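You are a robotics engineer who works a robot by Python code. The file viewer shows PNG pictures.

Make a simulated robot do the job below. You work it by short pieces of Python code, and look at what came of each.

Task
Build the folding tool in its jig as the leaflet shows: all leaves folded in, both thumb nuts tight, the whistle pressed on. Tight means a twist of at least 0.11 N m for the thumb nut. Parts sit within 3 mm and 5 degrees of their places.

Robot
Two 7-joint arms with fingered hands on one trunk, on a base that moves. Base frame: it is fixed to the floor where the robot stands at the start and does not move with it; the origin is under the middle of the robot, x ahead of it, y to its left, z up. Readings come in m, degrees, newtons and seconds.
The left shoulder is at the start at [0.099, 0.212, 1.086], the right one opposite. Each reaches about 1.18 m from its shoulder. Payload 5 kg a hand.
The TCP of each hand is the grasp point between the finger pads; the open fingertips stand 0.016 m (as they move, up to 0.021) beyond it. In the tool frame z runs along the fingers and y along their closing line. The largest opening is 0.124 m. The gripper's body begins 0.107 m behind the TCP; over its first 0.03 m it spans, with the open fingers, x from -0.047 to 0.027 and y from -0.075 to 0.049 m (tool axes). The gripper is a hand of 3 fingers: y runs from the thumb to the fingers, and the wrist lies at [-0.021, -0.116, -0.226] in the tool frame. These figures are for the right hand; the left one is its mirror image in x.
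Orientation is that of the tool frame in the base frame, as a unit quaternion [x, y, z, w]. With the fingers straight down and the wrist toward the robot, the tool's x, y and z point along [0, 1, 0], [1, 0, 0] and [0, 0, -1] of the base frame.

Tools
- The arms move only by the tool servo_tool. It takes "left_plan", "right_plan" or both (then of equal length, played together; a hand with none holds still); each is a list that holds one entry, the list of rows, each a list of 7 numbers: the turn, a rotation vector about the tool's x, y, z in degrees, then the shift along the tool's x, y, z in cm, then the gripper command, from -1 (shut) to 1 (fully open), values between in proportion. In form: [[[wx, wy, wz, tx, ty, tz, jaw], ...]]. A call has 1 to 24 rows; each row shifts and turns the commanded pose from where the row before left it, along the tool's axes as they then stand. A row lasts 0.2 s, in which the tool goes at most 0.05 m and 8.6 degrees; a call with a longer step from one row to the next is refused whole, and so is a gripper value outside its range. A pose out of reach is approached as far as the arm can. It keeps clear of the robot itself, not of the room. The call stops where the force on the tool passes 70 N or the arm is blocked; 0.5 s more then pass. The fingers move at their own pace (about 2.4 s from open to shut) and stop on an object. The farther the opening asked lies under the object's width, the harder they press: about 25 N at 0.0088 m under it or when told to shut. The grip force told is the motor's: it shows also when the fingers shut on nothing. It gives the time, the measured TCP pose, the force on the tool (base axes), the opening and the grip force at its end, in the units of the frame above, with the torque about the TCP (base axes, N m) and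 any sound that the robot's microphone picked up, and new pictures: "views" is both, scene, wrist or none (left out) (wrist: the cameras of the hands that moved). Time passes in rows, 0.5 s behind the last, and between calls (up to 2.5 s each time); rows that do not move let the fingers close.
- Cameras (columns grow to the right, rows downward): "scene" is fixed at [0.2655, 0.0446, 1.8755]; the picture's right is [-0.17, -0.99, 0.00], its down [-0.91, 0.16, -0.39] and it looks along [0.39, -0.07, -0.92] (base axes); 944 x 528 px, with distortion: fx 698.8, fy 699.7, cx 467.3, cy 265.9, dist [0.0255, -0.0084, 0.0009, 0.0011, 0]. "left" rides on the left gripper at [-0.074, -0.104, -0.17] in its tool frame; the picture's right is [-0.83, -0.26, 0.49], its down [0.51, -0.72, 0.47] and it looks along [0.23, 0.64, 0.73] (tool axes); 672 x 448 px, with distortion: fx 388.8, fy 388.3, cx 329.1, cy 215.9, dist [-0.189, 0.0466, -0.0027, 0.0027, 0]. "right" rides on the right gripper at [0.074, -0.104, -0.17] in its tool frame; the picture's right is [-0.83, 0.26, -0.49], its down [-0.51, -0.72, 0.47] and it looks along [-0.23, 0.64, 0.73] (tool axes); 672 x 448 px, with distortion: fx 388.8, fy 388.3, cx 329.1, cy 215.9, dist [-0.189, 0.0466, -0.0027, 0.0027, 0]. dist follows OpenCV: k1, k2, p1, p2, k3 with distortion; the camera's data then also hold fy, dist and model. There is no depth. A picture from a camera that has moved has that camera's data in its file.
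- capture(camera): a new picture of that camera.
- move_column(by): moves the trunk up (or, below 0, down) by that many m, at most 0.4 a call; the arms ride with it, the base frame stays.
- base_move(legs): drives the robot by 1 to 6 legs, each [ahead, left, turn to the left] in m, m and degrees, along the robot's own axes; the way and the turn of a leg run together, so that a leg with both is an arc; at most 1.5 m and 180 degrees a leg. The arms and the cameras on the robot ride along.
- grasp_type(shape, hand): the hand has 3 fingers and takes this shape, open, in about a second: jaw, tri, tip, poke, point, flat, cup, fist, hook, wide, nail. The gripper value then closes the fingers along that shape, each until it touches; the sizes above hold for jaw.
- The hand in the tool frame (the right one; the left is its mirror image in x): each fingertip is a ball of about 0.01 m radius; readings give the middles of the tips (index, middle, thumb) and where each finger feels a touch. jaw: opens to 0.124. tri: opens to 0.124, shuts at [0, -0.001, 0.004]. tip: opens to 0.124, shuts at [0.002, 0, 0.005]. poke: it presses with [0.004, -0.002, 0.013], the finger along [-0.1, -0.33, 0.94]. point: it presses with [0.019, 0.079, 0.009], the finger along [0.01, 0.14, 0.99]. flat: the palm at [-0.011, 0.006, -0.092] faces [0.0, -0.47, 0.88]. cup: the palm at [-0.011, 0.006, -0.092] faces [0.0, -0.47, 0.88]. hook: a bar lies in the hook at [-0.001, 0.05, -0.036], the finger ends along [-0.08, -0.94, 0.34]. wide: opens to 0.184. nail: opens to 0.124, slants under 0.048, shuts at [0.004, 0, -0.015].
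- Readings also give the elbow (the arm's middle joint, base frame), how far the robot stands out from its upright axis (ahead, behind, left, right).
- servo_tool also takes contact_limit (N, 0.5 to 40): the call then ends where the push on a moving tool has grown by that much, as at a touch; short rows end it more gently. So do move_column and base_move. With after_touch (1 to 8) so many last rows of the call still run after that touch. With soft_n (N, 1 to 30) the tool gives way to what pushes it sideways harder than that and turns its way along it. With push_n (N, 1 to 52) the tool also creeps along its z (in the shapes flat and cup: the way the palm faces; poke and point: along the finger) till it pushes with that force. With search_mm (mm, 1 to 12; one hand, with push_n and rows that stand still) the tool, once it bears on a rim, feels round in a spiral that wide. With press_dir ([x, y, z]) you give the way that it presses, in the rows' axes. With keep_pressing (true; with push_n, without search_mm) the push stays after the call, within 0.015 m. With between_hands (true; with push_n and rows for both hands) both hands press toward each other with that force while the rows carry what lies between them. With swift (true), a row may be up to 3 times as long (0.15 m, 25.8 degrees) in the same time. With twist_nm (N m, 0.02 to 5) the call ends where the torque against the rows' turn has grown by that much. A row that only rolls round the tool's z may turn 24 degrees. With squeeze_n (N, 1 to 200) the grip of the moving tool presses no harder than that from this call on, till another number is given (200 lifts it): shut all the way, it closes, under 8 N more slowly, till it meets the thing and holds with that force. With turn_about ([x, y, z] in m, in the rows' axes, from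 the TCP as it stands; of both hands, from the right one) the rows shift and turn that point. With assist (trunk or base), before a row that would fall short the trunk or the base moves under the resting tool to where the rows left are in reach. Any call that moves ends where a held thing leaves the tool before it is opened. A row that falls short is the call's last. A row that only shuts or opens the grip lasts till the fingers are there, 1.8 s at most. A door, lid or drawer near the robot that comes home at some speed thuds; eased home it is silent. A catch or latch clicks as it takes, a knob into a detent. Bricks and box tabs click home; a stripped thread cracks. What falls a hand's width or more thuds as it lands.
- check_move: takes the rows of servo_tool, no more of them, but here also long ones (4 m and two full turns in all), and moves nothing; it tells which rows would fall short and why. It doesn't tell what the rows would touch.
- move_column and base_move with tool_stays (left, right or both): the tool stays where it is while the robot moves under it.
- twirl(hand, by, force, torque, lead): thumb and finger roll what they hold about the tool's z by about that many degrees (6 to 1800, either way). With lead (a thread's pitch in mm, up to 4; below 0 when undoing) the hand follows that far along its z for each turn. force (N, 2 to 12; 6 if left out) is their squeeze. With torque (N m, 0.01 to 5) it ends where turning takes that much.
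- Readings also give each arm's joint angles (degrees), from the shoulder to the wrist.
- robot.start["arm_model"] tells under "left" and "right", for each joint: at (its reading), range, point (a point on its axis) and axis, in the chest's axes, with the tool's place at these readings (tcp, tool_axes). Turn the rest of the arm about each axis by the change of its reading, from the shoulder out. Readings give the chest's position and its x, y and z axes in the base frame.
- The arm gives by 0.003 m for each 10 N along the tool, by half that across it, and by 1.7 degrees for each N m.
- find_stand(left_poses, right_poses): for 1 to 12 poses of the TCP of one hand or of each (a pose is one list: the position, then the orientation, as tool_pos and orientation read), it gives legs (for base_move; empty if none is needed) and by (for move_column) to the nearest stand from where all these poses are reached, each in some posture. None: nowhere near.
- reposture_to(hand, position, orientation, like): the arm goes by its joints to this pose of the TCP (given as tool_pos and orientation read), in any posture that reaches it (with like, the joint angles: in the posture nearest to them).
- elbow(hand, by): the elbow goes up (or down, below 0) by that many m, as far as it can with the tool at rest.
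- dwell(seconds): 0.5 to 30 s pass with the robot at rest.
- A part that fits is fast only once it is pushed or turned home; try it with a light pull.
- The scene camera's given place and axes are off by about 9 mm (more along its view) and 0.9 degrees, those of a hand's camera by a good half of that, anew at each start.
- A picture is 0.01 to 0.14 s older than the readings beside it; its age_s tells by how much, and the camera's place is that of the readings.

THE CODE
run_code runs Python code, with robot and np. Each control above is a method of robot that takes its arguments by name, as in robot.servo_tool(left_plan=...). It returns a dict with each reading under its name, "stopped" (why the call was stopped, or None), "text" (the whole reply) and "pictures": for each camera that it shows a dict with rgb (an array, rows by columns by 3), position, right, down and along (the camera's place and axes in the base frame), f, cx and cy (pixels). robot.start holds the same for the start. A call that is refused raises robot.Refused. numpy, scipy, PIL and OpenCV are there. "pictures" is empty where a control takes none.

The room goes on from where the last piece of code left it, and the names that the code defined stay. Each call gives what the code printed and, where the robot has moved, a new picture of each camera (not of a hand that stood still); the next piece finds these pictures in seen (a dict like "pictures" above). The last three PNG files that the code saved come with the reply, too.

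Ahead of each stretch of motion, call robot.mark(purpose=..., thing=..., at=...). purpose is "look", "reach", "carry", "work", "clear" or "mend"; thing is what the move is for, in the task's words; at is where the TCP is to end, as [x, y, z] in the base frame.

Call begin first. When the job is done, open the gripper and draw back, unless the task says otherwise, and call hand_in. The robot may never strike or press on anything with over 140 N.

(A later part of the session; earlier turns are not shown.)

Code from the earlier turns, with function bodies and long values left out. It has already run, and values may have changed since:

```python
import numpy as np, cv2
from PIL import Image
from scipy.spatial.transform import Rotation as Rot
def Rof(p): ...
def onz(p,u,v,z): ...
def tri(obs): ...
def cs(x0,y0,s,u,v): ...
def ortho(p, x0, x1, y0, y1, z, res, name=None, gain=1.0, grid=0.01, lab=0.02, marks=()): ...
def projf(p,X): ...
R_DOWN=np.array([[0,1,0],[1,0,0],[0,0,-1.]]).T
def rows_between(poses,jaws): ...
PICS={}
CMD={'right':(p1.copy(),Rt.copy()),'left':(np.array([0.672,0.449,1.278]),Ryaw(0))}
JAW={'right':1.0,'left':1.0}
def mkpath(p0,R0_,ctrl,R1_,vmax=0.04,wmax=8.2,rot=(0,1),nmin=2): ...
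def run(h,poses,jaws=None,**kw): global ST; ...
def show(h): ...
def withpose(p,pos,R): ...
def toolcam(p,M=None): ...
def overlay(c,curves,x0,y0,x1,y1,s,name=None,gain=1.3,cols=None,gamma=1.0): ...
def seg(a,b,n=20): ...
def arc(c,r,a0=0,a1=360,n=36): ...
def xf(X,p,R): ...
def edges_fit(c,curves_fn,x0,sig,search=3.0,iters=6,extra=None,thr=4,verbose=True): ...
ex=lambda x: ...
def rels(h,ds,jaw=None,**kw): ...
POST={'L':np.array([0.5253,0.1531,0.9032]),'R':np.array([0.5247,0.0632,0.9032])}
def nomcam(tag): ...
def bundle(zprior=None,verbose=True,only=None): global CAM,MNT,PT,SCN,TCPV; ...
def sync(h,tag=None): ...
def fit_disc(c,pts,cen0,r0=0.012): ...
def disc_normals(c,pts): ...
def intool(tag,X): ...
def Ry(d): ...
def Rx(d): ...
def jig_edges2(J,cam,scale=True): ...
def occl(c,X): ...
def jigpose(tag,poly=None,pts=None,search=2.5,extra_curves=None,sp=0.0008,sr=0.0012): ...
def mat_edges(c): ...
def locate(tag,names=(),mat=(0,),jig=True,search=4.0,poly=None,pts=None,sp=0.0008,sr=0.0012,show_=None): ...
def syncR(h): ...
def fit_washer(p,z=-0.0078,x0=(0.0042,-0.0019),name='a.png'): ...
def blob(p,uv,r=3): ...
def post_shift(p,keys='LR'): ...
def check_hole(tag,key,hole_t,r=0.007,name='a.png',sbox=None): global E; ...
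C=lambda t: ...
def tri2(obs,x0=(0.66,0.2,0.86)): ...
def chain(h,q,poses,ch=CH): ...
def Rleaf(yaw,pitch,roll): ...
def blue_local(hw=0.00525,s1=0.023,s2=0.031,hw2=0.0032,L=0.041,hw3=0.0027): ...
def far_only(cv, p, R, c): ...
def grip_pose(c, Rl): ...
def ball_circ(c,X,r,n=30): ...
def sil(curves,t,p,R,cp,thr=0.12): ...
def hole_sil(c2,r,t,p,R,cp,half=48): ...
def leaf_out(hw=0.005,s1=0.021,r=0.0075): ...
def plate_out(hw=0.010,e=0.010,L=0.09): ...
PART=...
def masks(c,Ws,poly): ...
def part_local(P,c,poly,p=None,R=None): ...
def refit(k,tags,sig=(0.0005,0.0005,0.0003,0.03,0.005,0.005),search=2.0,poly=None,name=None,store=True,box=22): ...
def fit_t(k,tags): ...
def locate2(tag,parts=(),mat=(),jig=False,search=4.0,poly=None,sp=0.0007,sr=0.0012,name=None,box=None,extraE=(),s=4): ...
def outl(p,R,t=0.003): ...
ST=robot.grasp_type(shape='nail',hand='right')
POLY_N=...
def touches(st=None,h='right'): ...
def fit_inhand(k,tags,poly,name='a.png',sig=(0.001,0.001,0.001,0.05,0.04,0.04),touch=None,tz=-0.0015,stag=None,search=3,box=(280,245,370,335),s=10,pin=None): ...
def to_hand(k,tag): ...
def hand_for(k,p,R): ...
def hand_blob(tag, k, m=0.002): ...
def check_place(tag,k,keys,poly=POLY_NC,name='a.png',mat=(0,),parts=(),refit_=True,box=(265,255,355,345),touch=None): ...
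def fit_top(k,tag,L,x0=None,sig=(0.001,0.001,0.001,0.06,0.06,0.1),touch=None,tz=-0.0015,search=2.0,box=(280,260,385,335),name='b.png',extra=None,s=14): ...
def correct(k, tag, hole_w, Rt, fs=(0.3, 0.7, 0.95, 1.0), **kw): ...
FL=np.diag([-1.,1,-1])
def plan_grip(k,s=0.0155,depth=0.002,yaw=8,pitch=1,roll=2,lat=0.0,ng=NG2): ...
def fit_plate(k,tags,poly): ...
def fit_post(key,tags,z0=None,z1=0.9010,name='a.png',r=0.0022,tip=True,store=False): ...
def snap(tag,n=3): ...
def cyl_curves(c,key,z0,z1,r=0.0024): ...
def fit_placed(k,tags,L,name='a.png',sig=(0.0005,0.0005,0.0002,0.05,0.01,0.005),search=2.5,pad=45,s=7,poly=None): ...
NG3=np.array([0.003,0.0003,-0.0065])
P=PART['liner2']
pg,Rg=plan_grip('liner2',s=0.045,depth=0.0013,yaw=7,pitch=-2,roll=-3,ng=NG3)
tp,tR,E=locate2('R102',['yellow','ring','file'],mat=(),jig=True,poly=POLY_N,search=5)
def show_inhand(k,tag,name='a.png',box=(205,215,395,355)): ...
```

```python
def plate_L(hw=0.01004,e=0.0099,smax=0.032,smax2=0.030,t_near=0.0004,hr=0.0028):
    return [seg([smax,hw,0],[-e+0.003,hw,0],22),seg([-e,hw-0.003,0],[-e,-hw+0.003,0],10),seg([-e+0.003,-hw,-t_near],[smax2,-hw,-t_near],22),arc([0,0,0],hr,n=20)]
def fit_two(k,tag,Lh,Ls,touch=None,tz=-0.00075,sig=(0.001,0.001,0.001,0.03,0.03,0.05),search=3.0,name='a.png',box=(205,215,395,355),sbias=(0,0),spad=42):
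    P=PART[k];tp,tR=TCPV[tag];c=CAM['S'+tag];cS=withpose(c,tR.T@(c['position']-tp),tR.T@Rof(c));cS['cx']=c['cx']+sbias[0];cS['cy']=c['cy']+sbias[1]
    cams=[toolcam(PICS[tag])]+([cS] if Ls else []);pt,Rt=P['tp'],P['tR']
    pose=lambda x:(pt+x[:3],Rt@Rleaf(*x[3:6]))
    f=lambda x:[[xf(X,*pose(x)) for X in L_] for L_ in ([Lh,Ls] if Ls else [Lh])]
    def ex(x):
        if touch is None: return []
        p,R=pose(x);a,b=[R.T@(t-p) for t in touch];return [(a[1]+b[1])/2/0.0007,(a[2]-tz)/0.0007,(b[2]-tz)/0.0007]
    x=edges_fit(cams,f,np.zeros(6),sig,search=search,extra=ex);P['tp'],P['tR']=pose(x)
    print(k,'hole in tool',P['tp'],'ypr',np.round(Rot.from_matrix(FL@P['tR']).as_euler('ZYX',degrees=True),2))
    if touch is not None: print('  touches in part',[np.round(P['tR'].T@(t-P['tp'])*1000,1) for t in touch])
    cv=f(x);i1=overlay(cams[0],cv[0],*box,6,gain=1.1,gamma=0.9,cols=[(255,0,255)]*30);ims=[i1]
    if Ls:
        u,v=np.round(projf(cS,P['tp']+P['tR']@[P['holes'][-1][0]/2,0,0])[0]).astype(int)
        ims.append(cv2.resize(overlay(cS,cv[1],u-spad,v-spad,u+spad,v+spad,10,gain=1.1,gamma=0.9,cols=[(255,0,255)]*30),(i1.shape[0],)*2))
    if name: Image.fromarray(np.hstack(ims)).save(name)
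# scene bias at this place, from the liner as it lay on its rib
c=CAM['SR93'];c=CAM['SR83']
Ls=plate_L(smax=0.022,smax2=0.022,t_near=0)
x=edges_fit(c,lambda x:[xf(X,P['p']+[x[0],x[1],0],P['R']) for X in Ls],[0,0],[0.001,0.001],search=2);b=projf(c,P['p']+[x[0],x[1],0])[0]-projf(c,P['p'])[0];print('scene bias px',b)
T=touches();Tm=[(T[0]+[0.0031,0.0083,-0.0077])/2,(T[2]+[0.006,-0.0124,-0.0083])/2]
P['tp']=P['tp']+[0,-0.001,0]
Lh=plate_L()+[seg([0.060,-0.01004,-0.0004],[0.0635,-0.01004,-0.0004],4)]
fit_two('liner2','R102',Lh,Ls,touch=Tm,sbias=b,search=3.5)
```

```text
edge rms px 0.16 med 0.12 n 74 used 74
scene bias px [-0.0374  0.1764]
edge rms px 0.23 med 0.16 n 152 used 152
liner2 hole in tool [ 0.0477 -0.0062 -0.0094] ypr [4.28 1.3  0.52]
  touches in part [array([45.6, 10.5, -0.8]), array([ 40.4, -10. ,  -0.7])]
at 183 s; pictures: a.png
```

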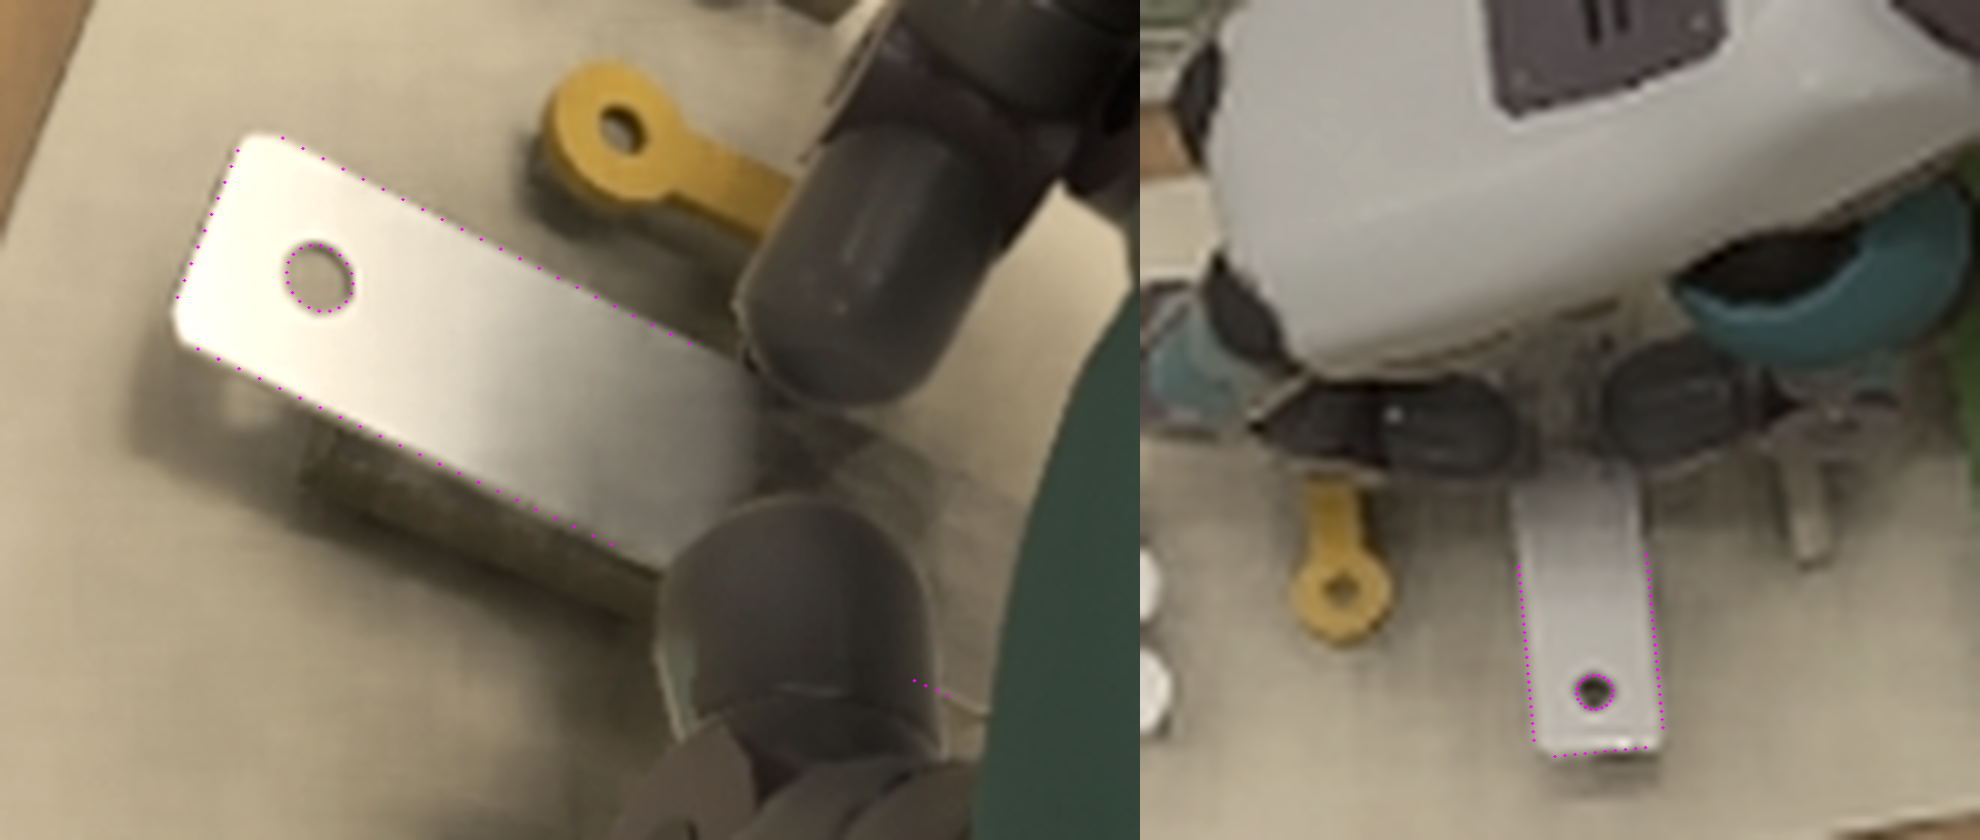

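```python
post_shift(PICS['SR102']);print(POST)
POST['L']=np.array([0.5260,0.1528,0.9024]);POST['R']=np.array([0.5259,0.0628,0.9024])
Rt=Rleaf(np.pi/2,0,0)
ph,Rh=hand_for('liner2',POST['R']+[0,0,0.0075],Rt);print(ph,Rot.from_matrix(Rh@R_DOWN.T).as_euler('ZYX',degrees=True))
sync('right');syncR('right');p0,R0_=CMD['right']
poses=mkpath(p0,R0_,[p0+[-0.005,0,0.06],[0.57,0.10,0.95],ph+[0,0,0.035],ph],Rh,0.022,7.0,(0.05,0.88),2)
r=robot.check_move(right_plan=[rows_between(poses,[-1]*(len(poses)-1))]);print(len(poses),r['text'][:300])
assert 'every row is in reach' in r['text']
run('right',poses)
show('right');snap('R103')
tp,tR,E=locate2('R103',[],mat=(),jig=True,poly=POLY_N+[hand_blob('R103','liner2')],search=5)
show_inhand('liner2','R103')
```

```text
L shift mm [0.28 0.54 0.  ]
R shift mm [-1.66  1.27  0.  ]
{'L': array([0.526 , 0.1538, 0.9022]), 'R': array([0.5236, 0.0644, 0.9024])}
[0.5234 0.1111 0.9016] [175.7225   0.4166  -1.3361]
20 every row is in reach
right fingertips at the last pose, as now bent (base frame): [[0.507, 0.105, 0.915], [0.526, 0.121, 0.969], [0.539, 0.106, 0.918]]
!! stopped in row 7 (right hand): the held thing left the tool; the commanded pose is now the measured one []
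t 184.3 right [0.6717 0.0745 0.902 ] -cmd mm [148.3 -36.6   0.4] ypr [106.14  -2.08  -2.49] F [0.8, 0.2, 0.4] T [0.02, 0.03, -0.03] open 0.0 grip 0.1
   q [110.6, 33.0, -79.1, 79.6, 114.1, -72.8, -65.8] elbow [0.3806, -0.3327, 1.1065] tips [[0.0065, 0.0076, -0.014], [-0.0125, -0.0044, -0.0565], [0.0038, -0.0111, -0.0168]]
    ["right joints allow a turn about the tool's z of: [220.0, -120.0]", 'stopped in row 7 (right hand): the held thing left the tool; the commanded pose is now the measured one']
edge rms px 0.15 med 0.09 n 172 used 169
R103 tcp [0.6702 0.0749 0.9035] d [-1.47  0.38  1.51  0.03 -0.01  0.13]
at 184 s; pictures: scene, right, a.png
```

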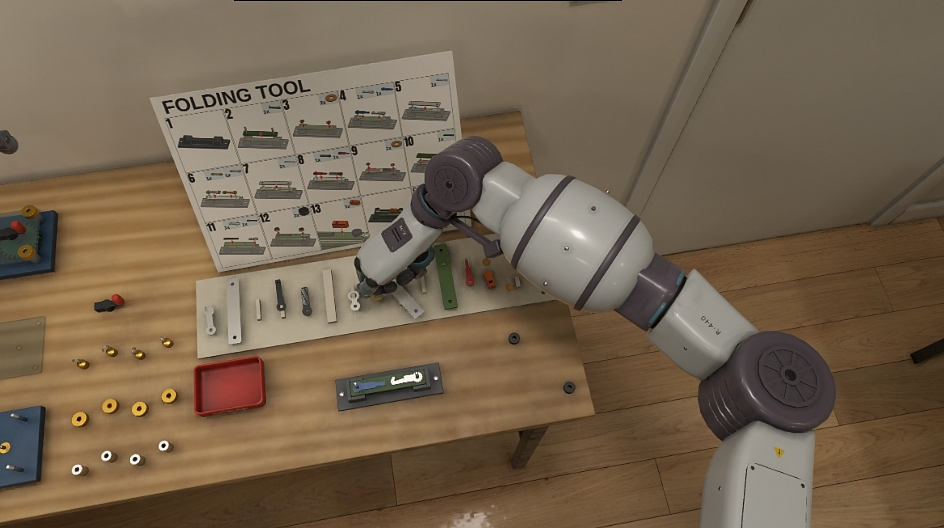

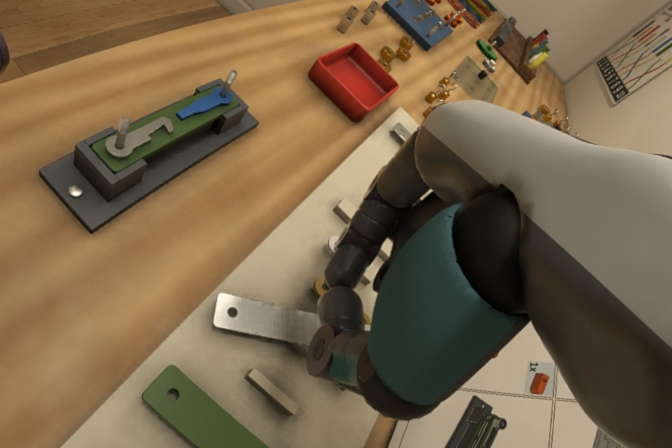

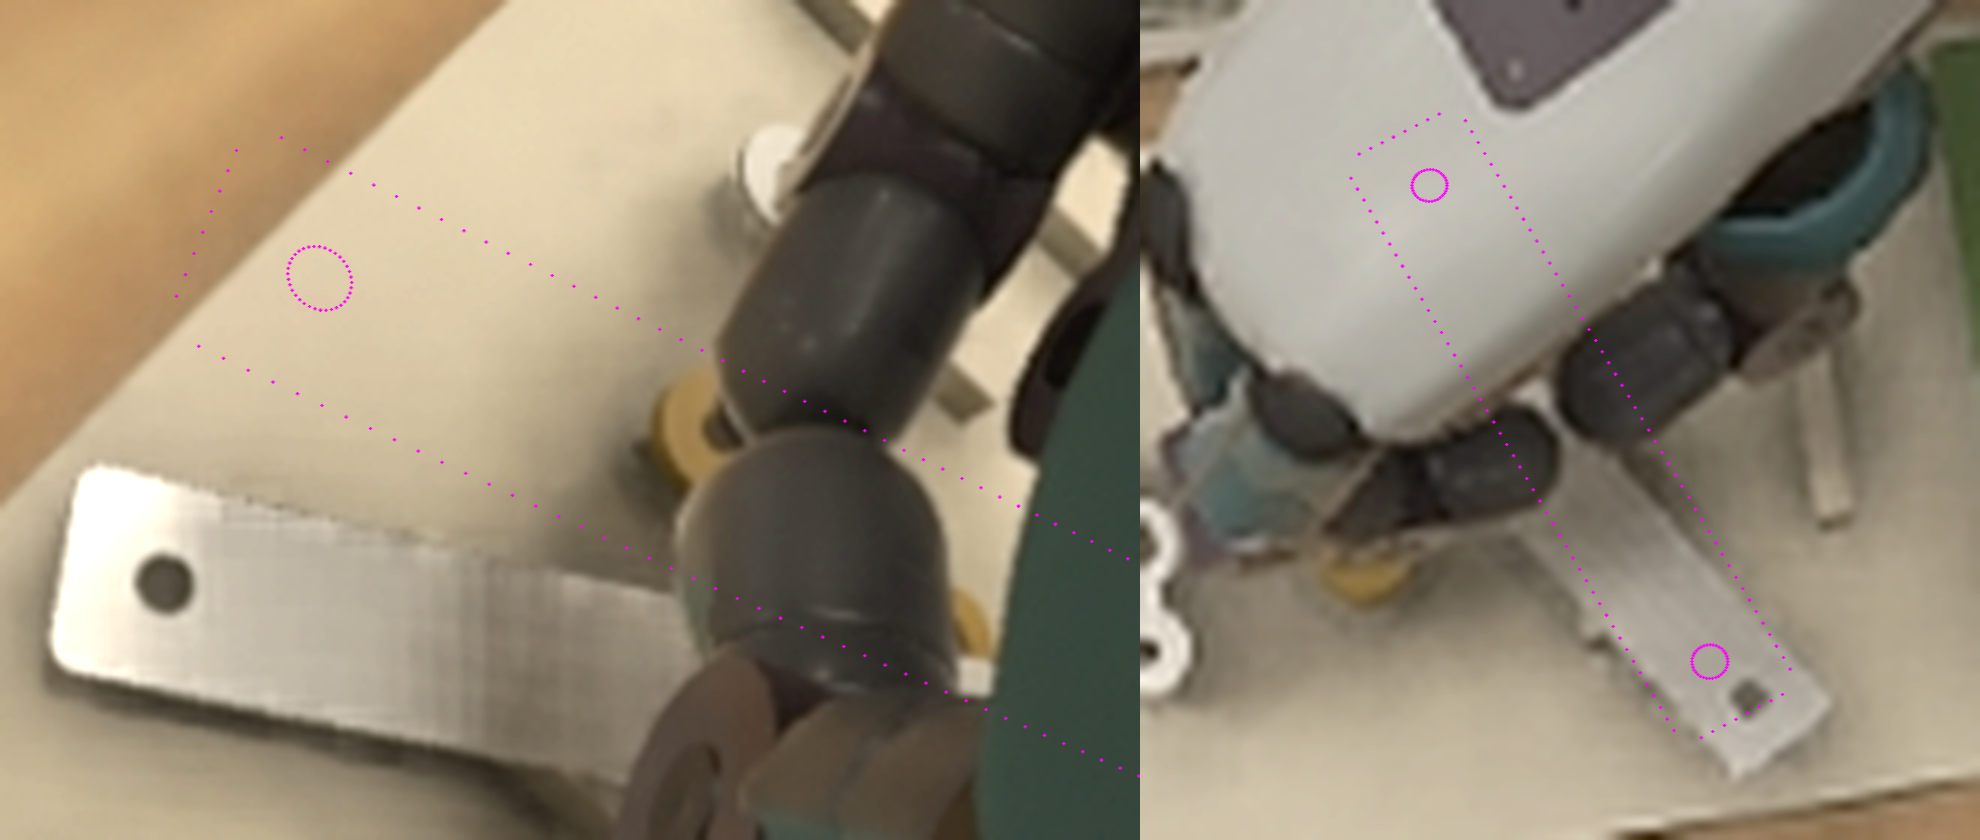

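```python
JAW['right']=-1
P=PART['liner2'];c=CAM['R103'];cS=CAM['SR103']
uvh=cs(205,215,6,164,583);X=onz(c,*uvh,0.8647);print(X)
u,v=np.round(projf(cS,TCPV['R103'][0]+TCPV['R103'][1]@(P['tp']+P['tR']@[0.045,0,0]))[0]).astype(int)
X2=onz(cS,*cs(u-42,v-42,10,1748-1140,697),0.8647);print(X2)
print(tri([(c,*uvh),(cS,*cs(u-42,v-42,10,1748-1140,697))]))
ortho(c,0.61,0.75,-0.03,0.16,0.8647,0.00013,'a.png',gain=1.2)
ortho(cS,0.61,0.75,-0.03,0.16,0.8647,0.00013,'b.png',gain=1.2)
```

```text
[0.636  0.0494 0.8647]
[0.6357 0.0506 0.8647]
(array([0.6363, 0.0505, 0.8626]), [0.00013972657807902227, 0.00013972657807892334])
at 184 s; pictures: a.png, b.png
```

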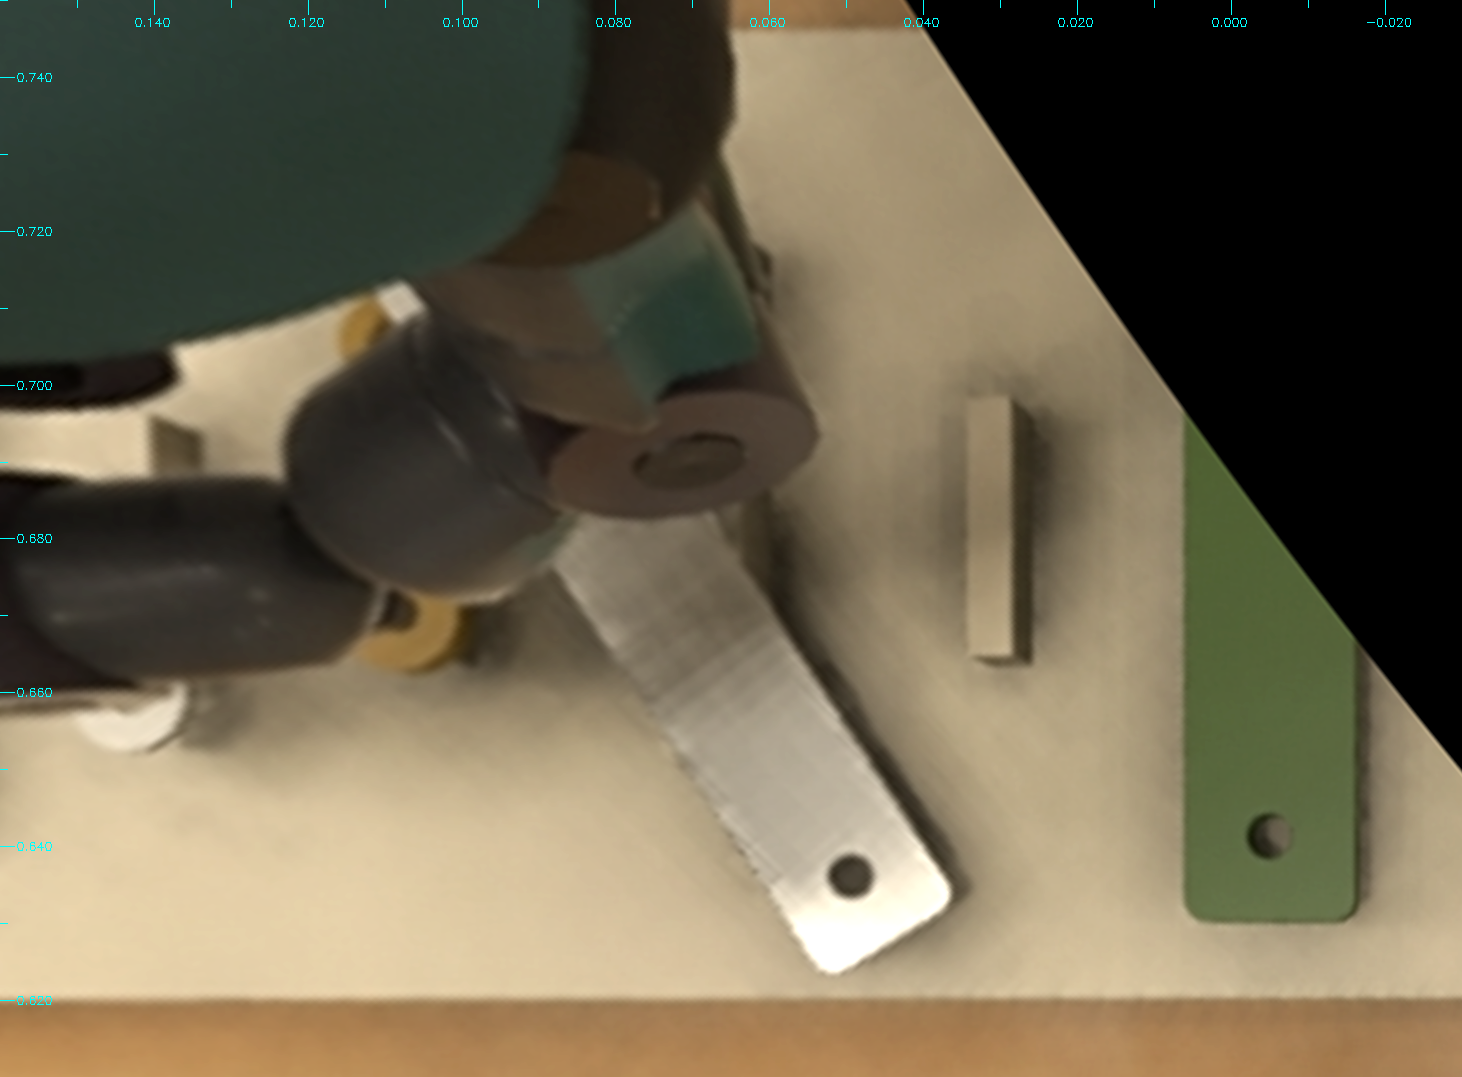

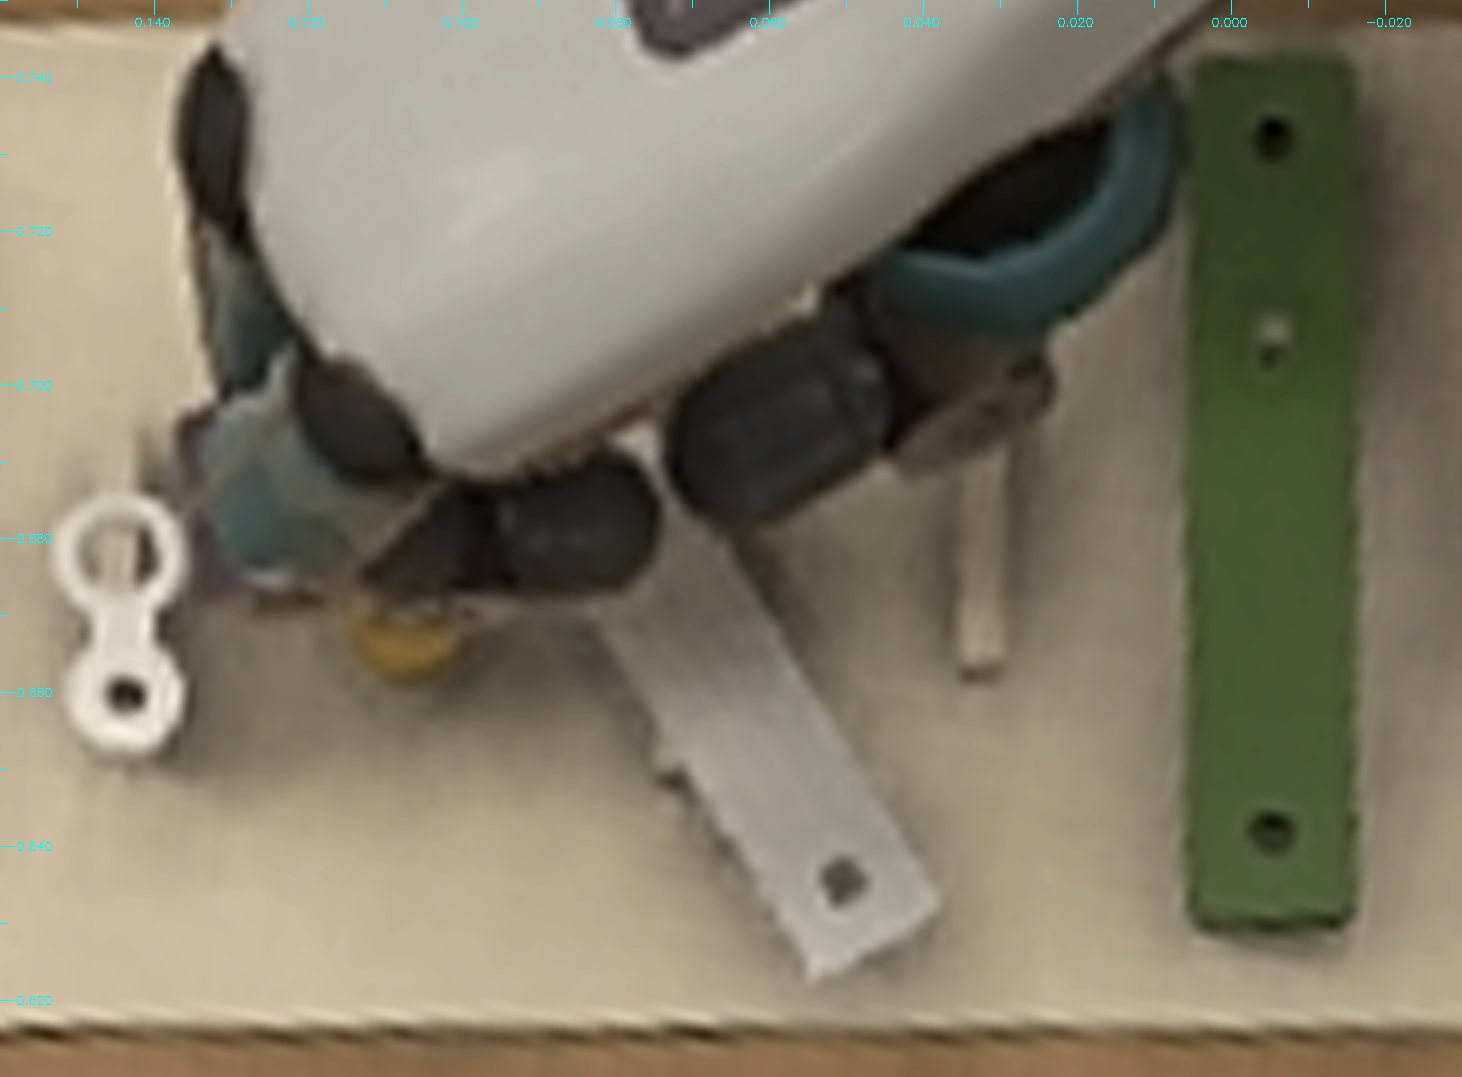

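```python
P['p']=np.array([0.6363,0.0505,0.8626]);P['R']=Rleaf(np.radians(31),np.radians(3.3),np.radians(2))
def fit_world(k,pairs,sig=(0.001,0.001,0.001,0.03,0.03,0.05),search=3.0,name='a.png',pads=(70,30),mid=0.02):
    P=PART[k];cams=[C(t) if isinstance(t,str) else t for t,L_ in pairs];p0,R0=P['p'].copy(),P['R'].copy()
    f=lambda x:[[xf(X,p0+x[:3],R0@Rleaf(*x[3:6])) for X in L_] for t,L_ in pairs]
    x=edges_fit(cams,f,np.zeros(6),sig,search=search);P['p'],P['R']=p0+x[:3],R0@Rleaf(*x[3:6])
    print(k,P['p'],'ypr',np.round(Rot.from_matrix(P['R']).as_euler('ZYX',degrees=True),2))
    ims=[]
    for c,cv in zip(cams,f(x)):
        pad=pads[c['cam']=='scene'];u,v=np.round(projf(c,P['p']+P['R']@[mid,0,0])[0]).astype(int);h,w=c['rgb'].shape[:2];u=int(np.clip(u,pad,w-1-pad));v=int(np.clip(v,pad,h-1-pad))
        ims.append(cv2.resize(overlay(c,cv,u-pad,v-pad,u+pad,v+pad,max(1,450//pad),gain=1.1,gamma=0.9,cols=[(255,0,255)]*30),(900,900) if len(cams)<3 else (650,650)))
    if name: Image.fromarray(np.hstack(ims)).save(name)
def biased(tag,b):
    c=dict(CAM[tag]);c['cx']+=b[0];c['cy']+=b[1];return c
for _ in range(2): fit_world('liner2',[('R103',plate_L(smax=0.043,smax2=0.040)),(biased('SR103',b),plate_L(smax=0.036,smax2=0.042,t_near=0))])
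print('far hole',P['p']+P['R']@[0.09,0,0],'edge over the yellow',P['p']+P['R']@[0.088,0.01,-0.0015])
ortho(CAM['R102'],0.62,0.70,0.04,0.12,0.8633,0.0001,'b.png',gain=1.3,grid=0.005,lab=0.01)
```

```text
edge rms px 0.20 med 0.14 n 148 used 148
liner2 [0.6363 0.0504 0.8628] ypr [31.96 -2.79  1.41]
edge rms px 0.20 med 0.15 n 148 used 148
liner2 [0.6363 0.0504 0.8628] ypr [32.02 -2.58  1.32]
far hole [0.7125 0.098  0.8669] edge over the yellow [0.7055 0.1055 0.8655]
at 184 s; pictures: a.png, b.png
```

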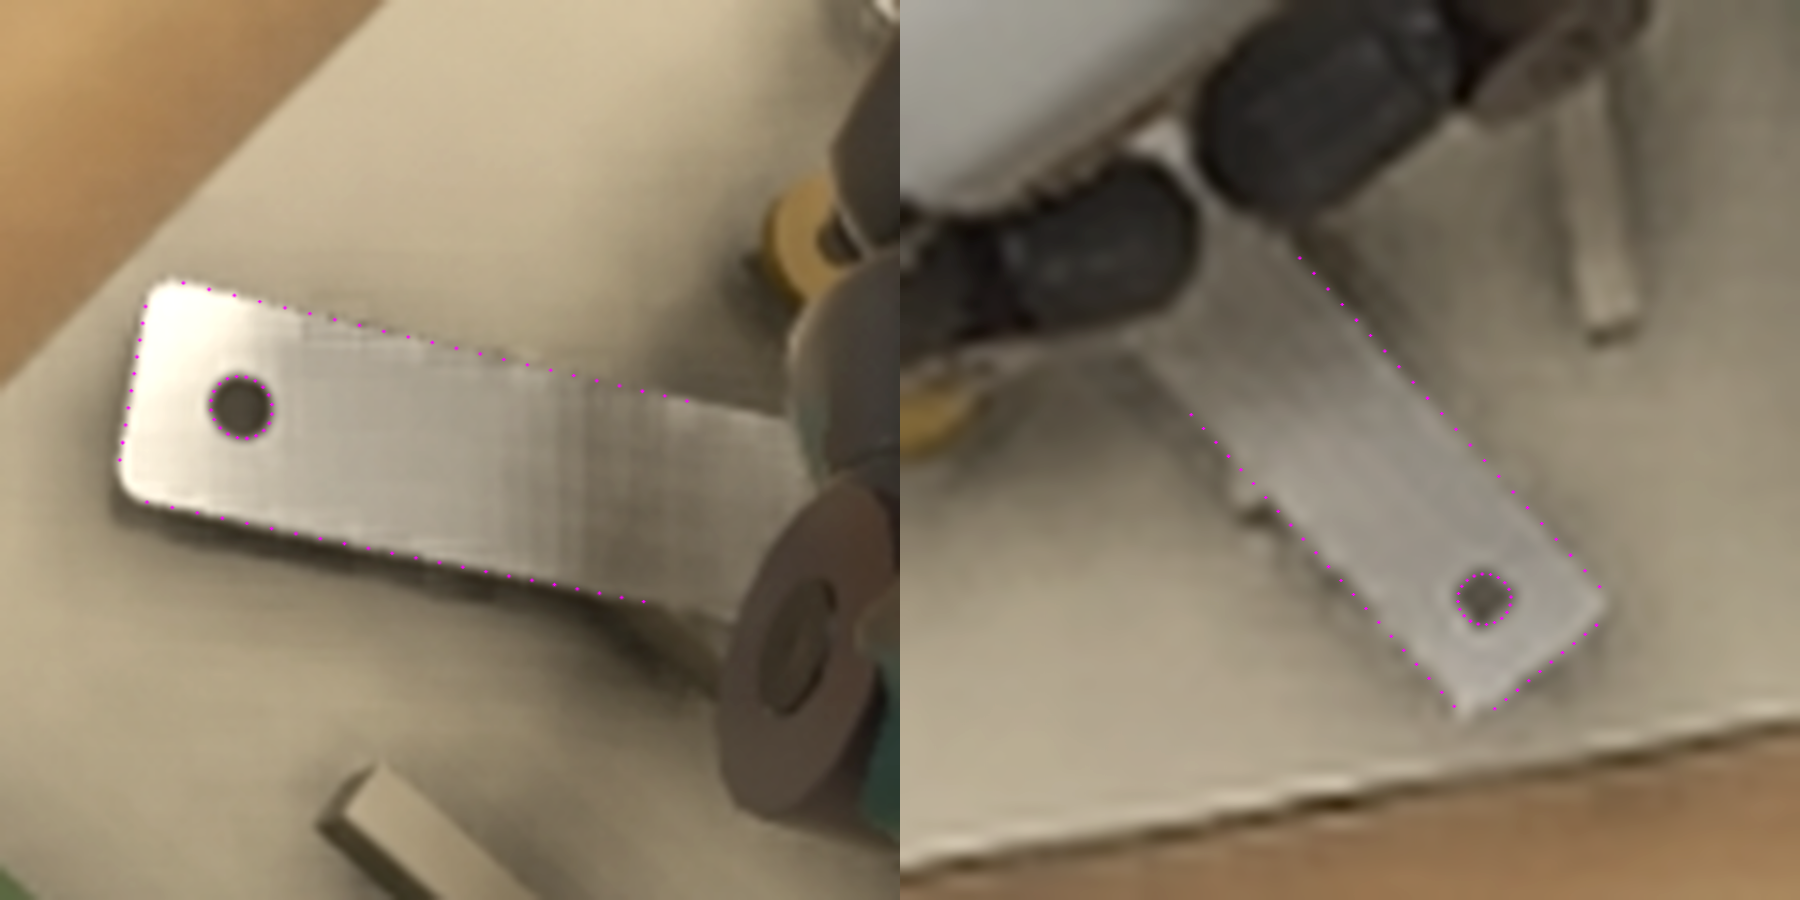

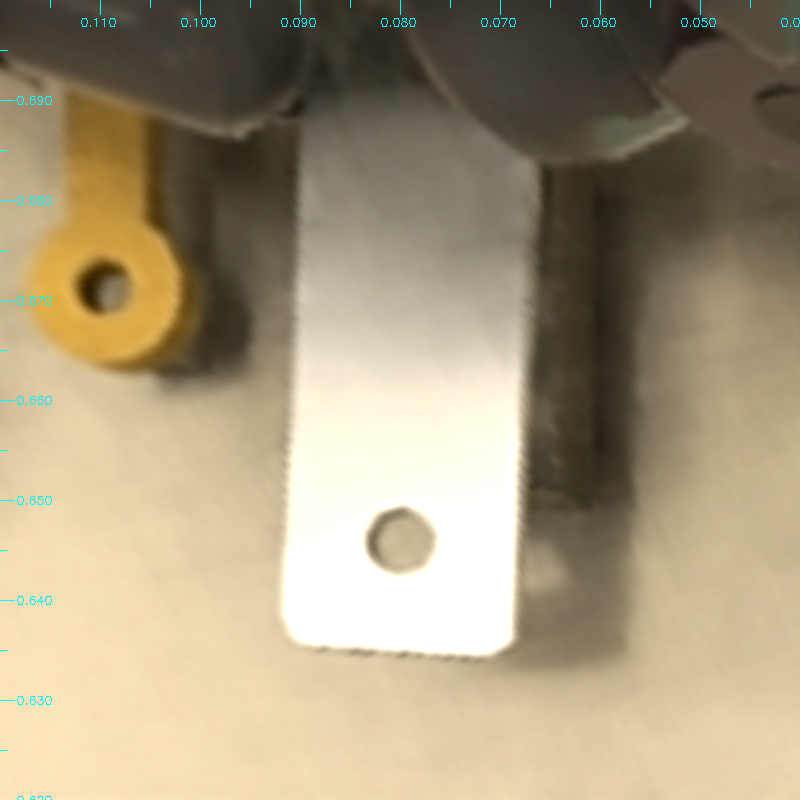

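```python
import inspect
for k,P in PART.items():
    print(k,{kk:(np.round(v,4).tolist() if kk in('p','t','holes','tp') else ('...' )) for kk,v in P.items()}, np.round(Rot.from_matrix(P['R']).as_euler('ZYX',degrees=True),1))
print(ST['text'])
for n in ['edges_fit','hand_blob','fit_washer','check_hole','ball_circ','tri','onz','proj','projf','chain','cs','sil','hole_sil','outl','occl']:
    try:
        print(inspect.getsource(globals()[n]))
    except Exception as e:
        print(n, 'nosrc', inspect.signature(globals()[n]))
```

```text
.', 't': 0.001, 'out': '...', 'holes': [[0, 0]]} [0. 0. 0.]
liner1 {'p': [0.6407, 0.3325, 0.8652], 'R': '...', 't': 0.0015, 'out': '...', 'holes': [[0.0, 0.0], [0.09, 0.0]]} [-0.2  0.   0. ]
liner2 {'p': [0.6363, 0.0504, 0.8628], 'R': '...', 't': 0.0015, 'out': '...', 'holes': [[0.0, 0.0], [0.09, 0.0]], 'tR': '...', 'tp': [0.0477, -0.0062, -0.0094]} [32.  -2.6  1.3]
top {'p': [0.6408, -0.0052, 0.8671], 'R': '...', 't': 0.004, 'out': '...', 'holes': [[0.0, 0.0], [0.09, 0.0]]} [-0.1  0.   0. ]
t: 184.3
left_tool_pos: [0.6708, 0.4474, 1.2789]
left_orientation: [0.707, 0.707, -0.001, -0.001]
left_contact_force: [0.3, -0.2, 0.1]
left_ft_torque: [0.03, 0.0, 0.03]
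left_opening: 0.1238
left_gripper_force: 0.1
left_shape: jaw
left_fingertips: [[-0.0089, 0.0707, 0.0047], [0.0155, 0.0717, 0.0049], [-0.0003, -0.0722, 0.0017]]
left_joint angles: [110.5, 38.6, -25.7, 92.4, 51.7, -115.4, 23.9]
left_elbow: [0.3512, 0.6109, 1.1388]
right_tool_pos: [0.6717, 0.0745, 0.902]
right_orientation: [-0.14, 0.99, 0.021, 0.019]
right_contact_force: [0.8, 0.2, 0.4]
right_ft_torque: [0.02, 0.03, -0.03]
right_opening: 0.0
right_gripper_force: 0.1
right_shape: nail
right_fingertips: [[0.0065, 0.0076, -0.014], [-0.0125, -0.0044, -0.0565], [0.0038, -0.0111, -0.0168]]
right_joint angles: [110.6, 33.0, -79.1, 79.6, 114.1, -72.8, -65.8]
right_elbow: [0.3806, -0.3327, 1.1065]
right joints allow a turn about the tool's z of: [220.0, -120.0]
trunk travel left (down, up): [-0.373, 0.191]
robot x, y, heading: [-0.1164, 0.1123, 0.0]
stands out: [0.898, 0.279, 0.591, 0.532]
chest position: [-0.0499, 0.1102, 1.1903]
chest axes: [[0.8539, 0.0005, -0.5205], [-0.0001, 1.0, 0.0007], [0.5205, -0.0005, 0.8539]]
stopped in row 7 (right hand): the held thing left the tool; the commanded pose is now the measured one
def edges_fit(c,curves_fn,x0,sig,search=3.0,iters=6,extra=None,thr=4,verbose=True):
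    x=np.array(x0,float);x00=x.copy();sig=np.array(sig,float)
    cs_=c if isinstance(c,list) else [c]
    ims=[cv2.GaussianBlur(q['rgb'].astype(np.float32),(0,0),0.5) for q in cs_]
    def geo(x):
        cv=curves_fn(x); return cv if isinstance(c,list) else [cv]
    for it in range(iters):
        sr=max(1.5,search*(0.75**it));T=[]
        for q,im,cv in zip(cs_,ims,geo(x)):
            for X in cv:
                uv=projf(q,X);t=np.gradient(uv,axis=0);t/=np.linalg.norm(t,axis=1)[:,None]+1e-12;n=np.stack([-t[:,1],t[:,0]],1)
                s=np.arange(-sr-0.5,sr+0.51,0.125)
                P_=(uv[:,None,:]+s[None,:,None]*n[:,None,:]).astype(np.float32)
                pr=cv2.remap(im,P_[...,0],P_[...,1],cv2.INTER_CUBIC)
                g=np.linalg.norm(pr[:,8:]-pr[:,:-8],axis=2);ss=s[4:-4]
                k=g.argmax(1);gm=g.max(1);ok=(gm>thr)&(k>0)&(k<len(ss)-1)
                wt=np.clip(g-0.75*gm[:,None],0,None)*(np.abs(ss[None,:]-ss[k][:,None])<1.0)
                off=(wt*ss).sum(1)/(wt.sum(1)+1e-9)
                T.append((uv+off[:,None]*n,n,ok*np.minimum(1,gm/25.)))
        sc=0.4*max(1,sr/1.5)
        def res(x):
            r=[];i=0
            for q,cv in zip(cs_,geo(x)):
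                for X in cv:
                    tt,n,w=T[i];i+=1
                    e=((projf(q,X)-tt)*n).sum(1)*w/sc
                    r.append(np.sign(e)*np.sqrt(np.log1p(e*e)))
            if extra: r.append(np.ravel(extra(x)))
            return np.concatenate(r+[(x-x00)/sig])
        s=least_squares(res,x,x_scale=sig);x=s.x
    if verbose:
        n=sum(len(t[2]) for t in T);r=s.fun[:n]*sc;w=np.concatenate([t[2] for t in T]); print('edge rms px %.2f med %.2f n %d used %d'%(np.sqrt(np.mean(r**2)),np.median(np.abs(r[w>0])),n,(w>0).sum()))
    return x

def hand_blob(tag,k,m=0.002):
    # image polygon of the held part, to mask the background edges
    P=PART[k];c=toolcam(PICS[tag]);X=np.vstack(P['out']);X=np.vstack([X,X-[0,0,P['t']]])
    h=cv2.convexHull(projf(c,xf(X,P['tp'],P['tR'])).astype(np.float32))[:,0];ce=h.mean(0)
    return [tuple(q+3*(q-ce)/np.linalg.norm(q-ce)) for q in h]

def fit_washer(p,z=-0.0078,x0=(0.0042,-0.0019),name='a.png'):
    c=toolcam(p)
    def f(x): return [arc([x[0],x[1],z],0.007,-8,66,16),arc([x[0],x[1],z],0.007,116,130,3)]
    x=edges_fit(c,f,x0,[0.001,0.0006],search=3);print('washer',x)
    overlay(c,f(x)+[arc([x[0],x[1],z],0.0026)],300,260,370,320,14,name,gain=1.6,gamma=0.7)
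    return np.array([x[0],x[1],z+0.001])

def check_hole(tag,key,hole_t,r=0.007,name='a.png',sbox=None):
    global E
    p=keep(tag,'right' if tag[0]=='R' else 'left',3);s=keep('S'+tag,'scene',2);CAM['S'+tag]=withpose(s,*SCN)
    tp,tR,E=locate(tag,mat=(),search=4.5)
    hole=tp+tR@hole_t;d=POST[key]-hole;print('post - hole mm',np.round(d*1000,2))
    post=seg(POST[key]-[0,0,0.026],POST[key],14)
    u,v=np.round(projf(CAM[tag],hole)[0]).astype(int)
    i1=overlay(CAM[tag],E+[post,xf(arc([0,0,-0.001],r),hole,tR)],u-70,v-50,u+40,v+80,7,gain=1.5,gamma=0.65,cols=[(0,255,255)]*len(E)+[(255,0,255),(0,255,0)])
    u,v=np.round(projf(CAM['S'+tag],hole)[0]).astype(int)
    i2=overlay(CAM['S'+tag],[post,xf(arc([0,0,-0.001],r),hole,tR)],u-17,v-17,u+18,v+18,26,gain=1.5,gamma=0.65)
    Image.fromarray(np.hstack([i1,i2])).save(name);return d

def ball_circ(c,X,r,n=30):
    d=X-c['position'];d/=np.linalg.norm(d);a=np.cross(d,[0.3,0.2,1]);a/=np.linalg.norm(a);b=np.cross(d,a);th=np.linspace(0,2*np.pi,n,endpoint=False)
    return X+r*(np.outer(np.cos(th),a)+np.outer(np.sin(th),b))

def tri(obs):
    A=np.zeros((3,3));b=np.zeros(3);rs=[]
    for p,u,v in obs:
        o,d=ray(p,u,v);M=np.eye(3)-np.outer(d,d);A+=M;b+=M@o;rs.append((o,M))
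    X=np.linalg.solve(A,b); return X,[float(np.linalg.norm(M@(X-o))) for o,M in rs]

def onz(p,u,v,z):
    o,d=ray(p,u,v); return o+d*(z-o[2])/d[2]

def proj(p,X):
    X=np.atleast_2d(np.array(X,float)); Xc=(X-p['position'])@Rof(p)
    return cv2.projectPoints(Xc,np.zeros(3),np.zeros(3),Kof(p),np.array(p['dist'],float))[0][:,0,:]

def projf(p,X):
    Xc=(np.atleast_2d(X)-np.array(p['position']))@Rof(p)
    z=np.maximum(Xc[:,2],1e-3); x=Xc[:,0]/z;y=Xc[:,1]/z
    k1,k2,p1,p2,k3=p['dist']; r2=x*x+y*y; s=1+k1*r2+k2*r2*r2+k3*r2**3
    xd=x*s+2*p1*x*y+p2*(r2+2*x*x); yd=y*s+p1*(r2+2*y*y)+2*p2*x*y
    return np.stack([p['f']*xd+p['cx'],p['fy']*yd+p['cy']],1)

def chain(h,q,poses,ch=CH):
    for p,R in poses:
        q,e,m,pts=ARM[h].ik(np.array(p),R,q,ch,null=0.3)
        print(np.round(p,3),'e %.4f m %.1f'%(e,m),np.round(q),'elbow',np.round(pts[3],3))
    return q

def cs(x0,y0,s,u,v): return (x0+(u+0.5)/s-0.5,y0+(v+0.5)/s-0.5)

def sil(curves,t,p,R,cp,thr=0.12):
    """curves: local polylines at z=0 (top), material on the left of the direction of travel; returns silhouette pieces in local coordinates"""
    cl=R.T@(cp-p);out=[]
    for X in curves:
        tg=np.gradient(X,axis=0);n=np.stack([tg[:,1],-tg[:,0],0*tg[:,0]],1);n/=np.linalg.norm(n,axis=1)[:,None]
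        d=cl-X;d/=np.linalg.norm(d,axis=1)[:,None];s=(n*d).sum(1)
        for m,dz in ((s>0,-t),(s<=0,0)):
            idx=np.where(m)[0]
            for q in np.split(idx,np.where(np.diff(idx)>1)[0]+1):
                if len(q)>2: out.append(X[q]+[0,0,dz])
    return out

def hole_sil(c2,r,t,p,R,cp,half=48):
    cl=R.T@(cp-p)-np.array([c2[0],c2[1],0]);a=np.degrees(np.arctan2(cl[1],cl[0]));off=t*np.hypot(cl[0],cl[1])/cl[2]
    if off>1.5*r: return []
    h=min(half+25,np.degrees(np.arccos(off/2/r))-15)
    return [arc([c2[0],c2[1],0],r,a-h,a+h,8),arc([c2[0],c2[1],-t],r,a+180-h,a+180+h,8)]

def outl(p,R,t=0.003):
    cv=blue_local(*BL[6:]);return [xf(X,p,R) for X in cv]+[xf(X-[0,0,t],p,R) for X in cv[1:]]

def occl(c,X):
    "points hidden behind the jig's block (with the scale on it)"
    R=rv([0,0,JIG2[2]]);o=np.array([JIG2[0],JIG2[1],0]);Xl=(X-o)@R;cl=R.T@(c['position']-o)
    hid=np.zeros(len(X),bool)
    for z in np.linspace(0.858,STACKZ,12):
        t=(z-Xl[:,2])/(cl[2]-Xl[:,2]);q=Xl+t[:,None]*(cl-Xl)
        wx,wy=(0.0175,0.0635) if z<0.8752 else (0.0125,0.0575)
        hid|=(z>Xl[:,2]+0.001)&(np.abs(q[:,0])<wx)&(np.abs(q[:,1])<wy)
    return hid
at 184 s; pictures: none, as the robot has not moved
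```

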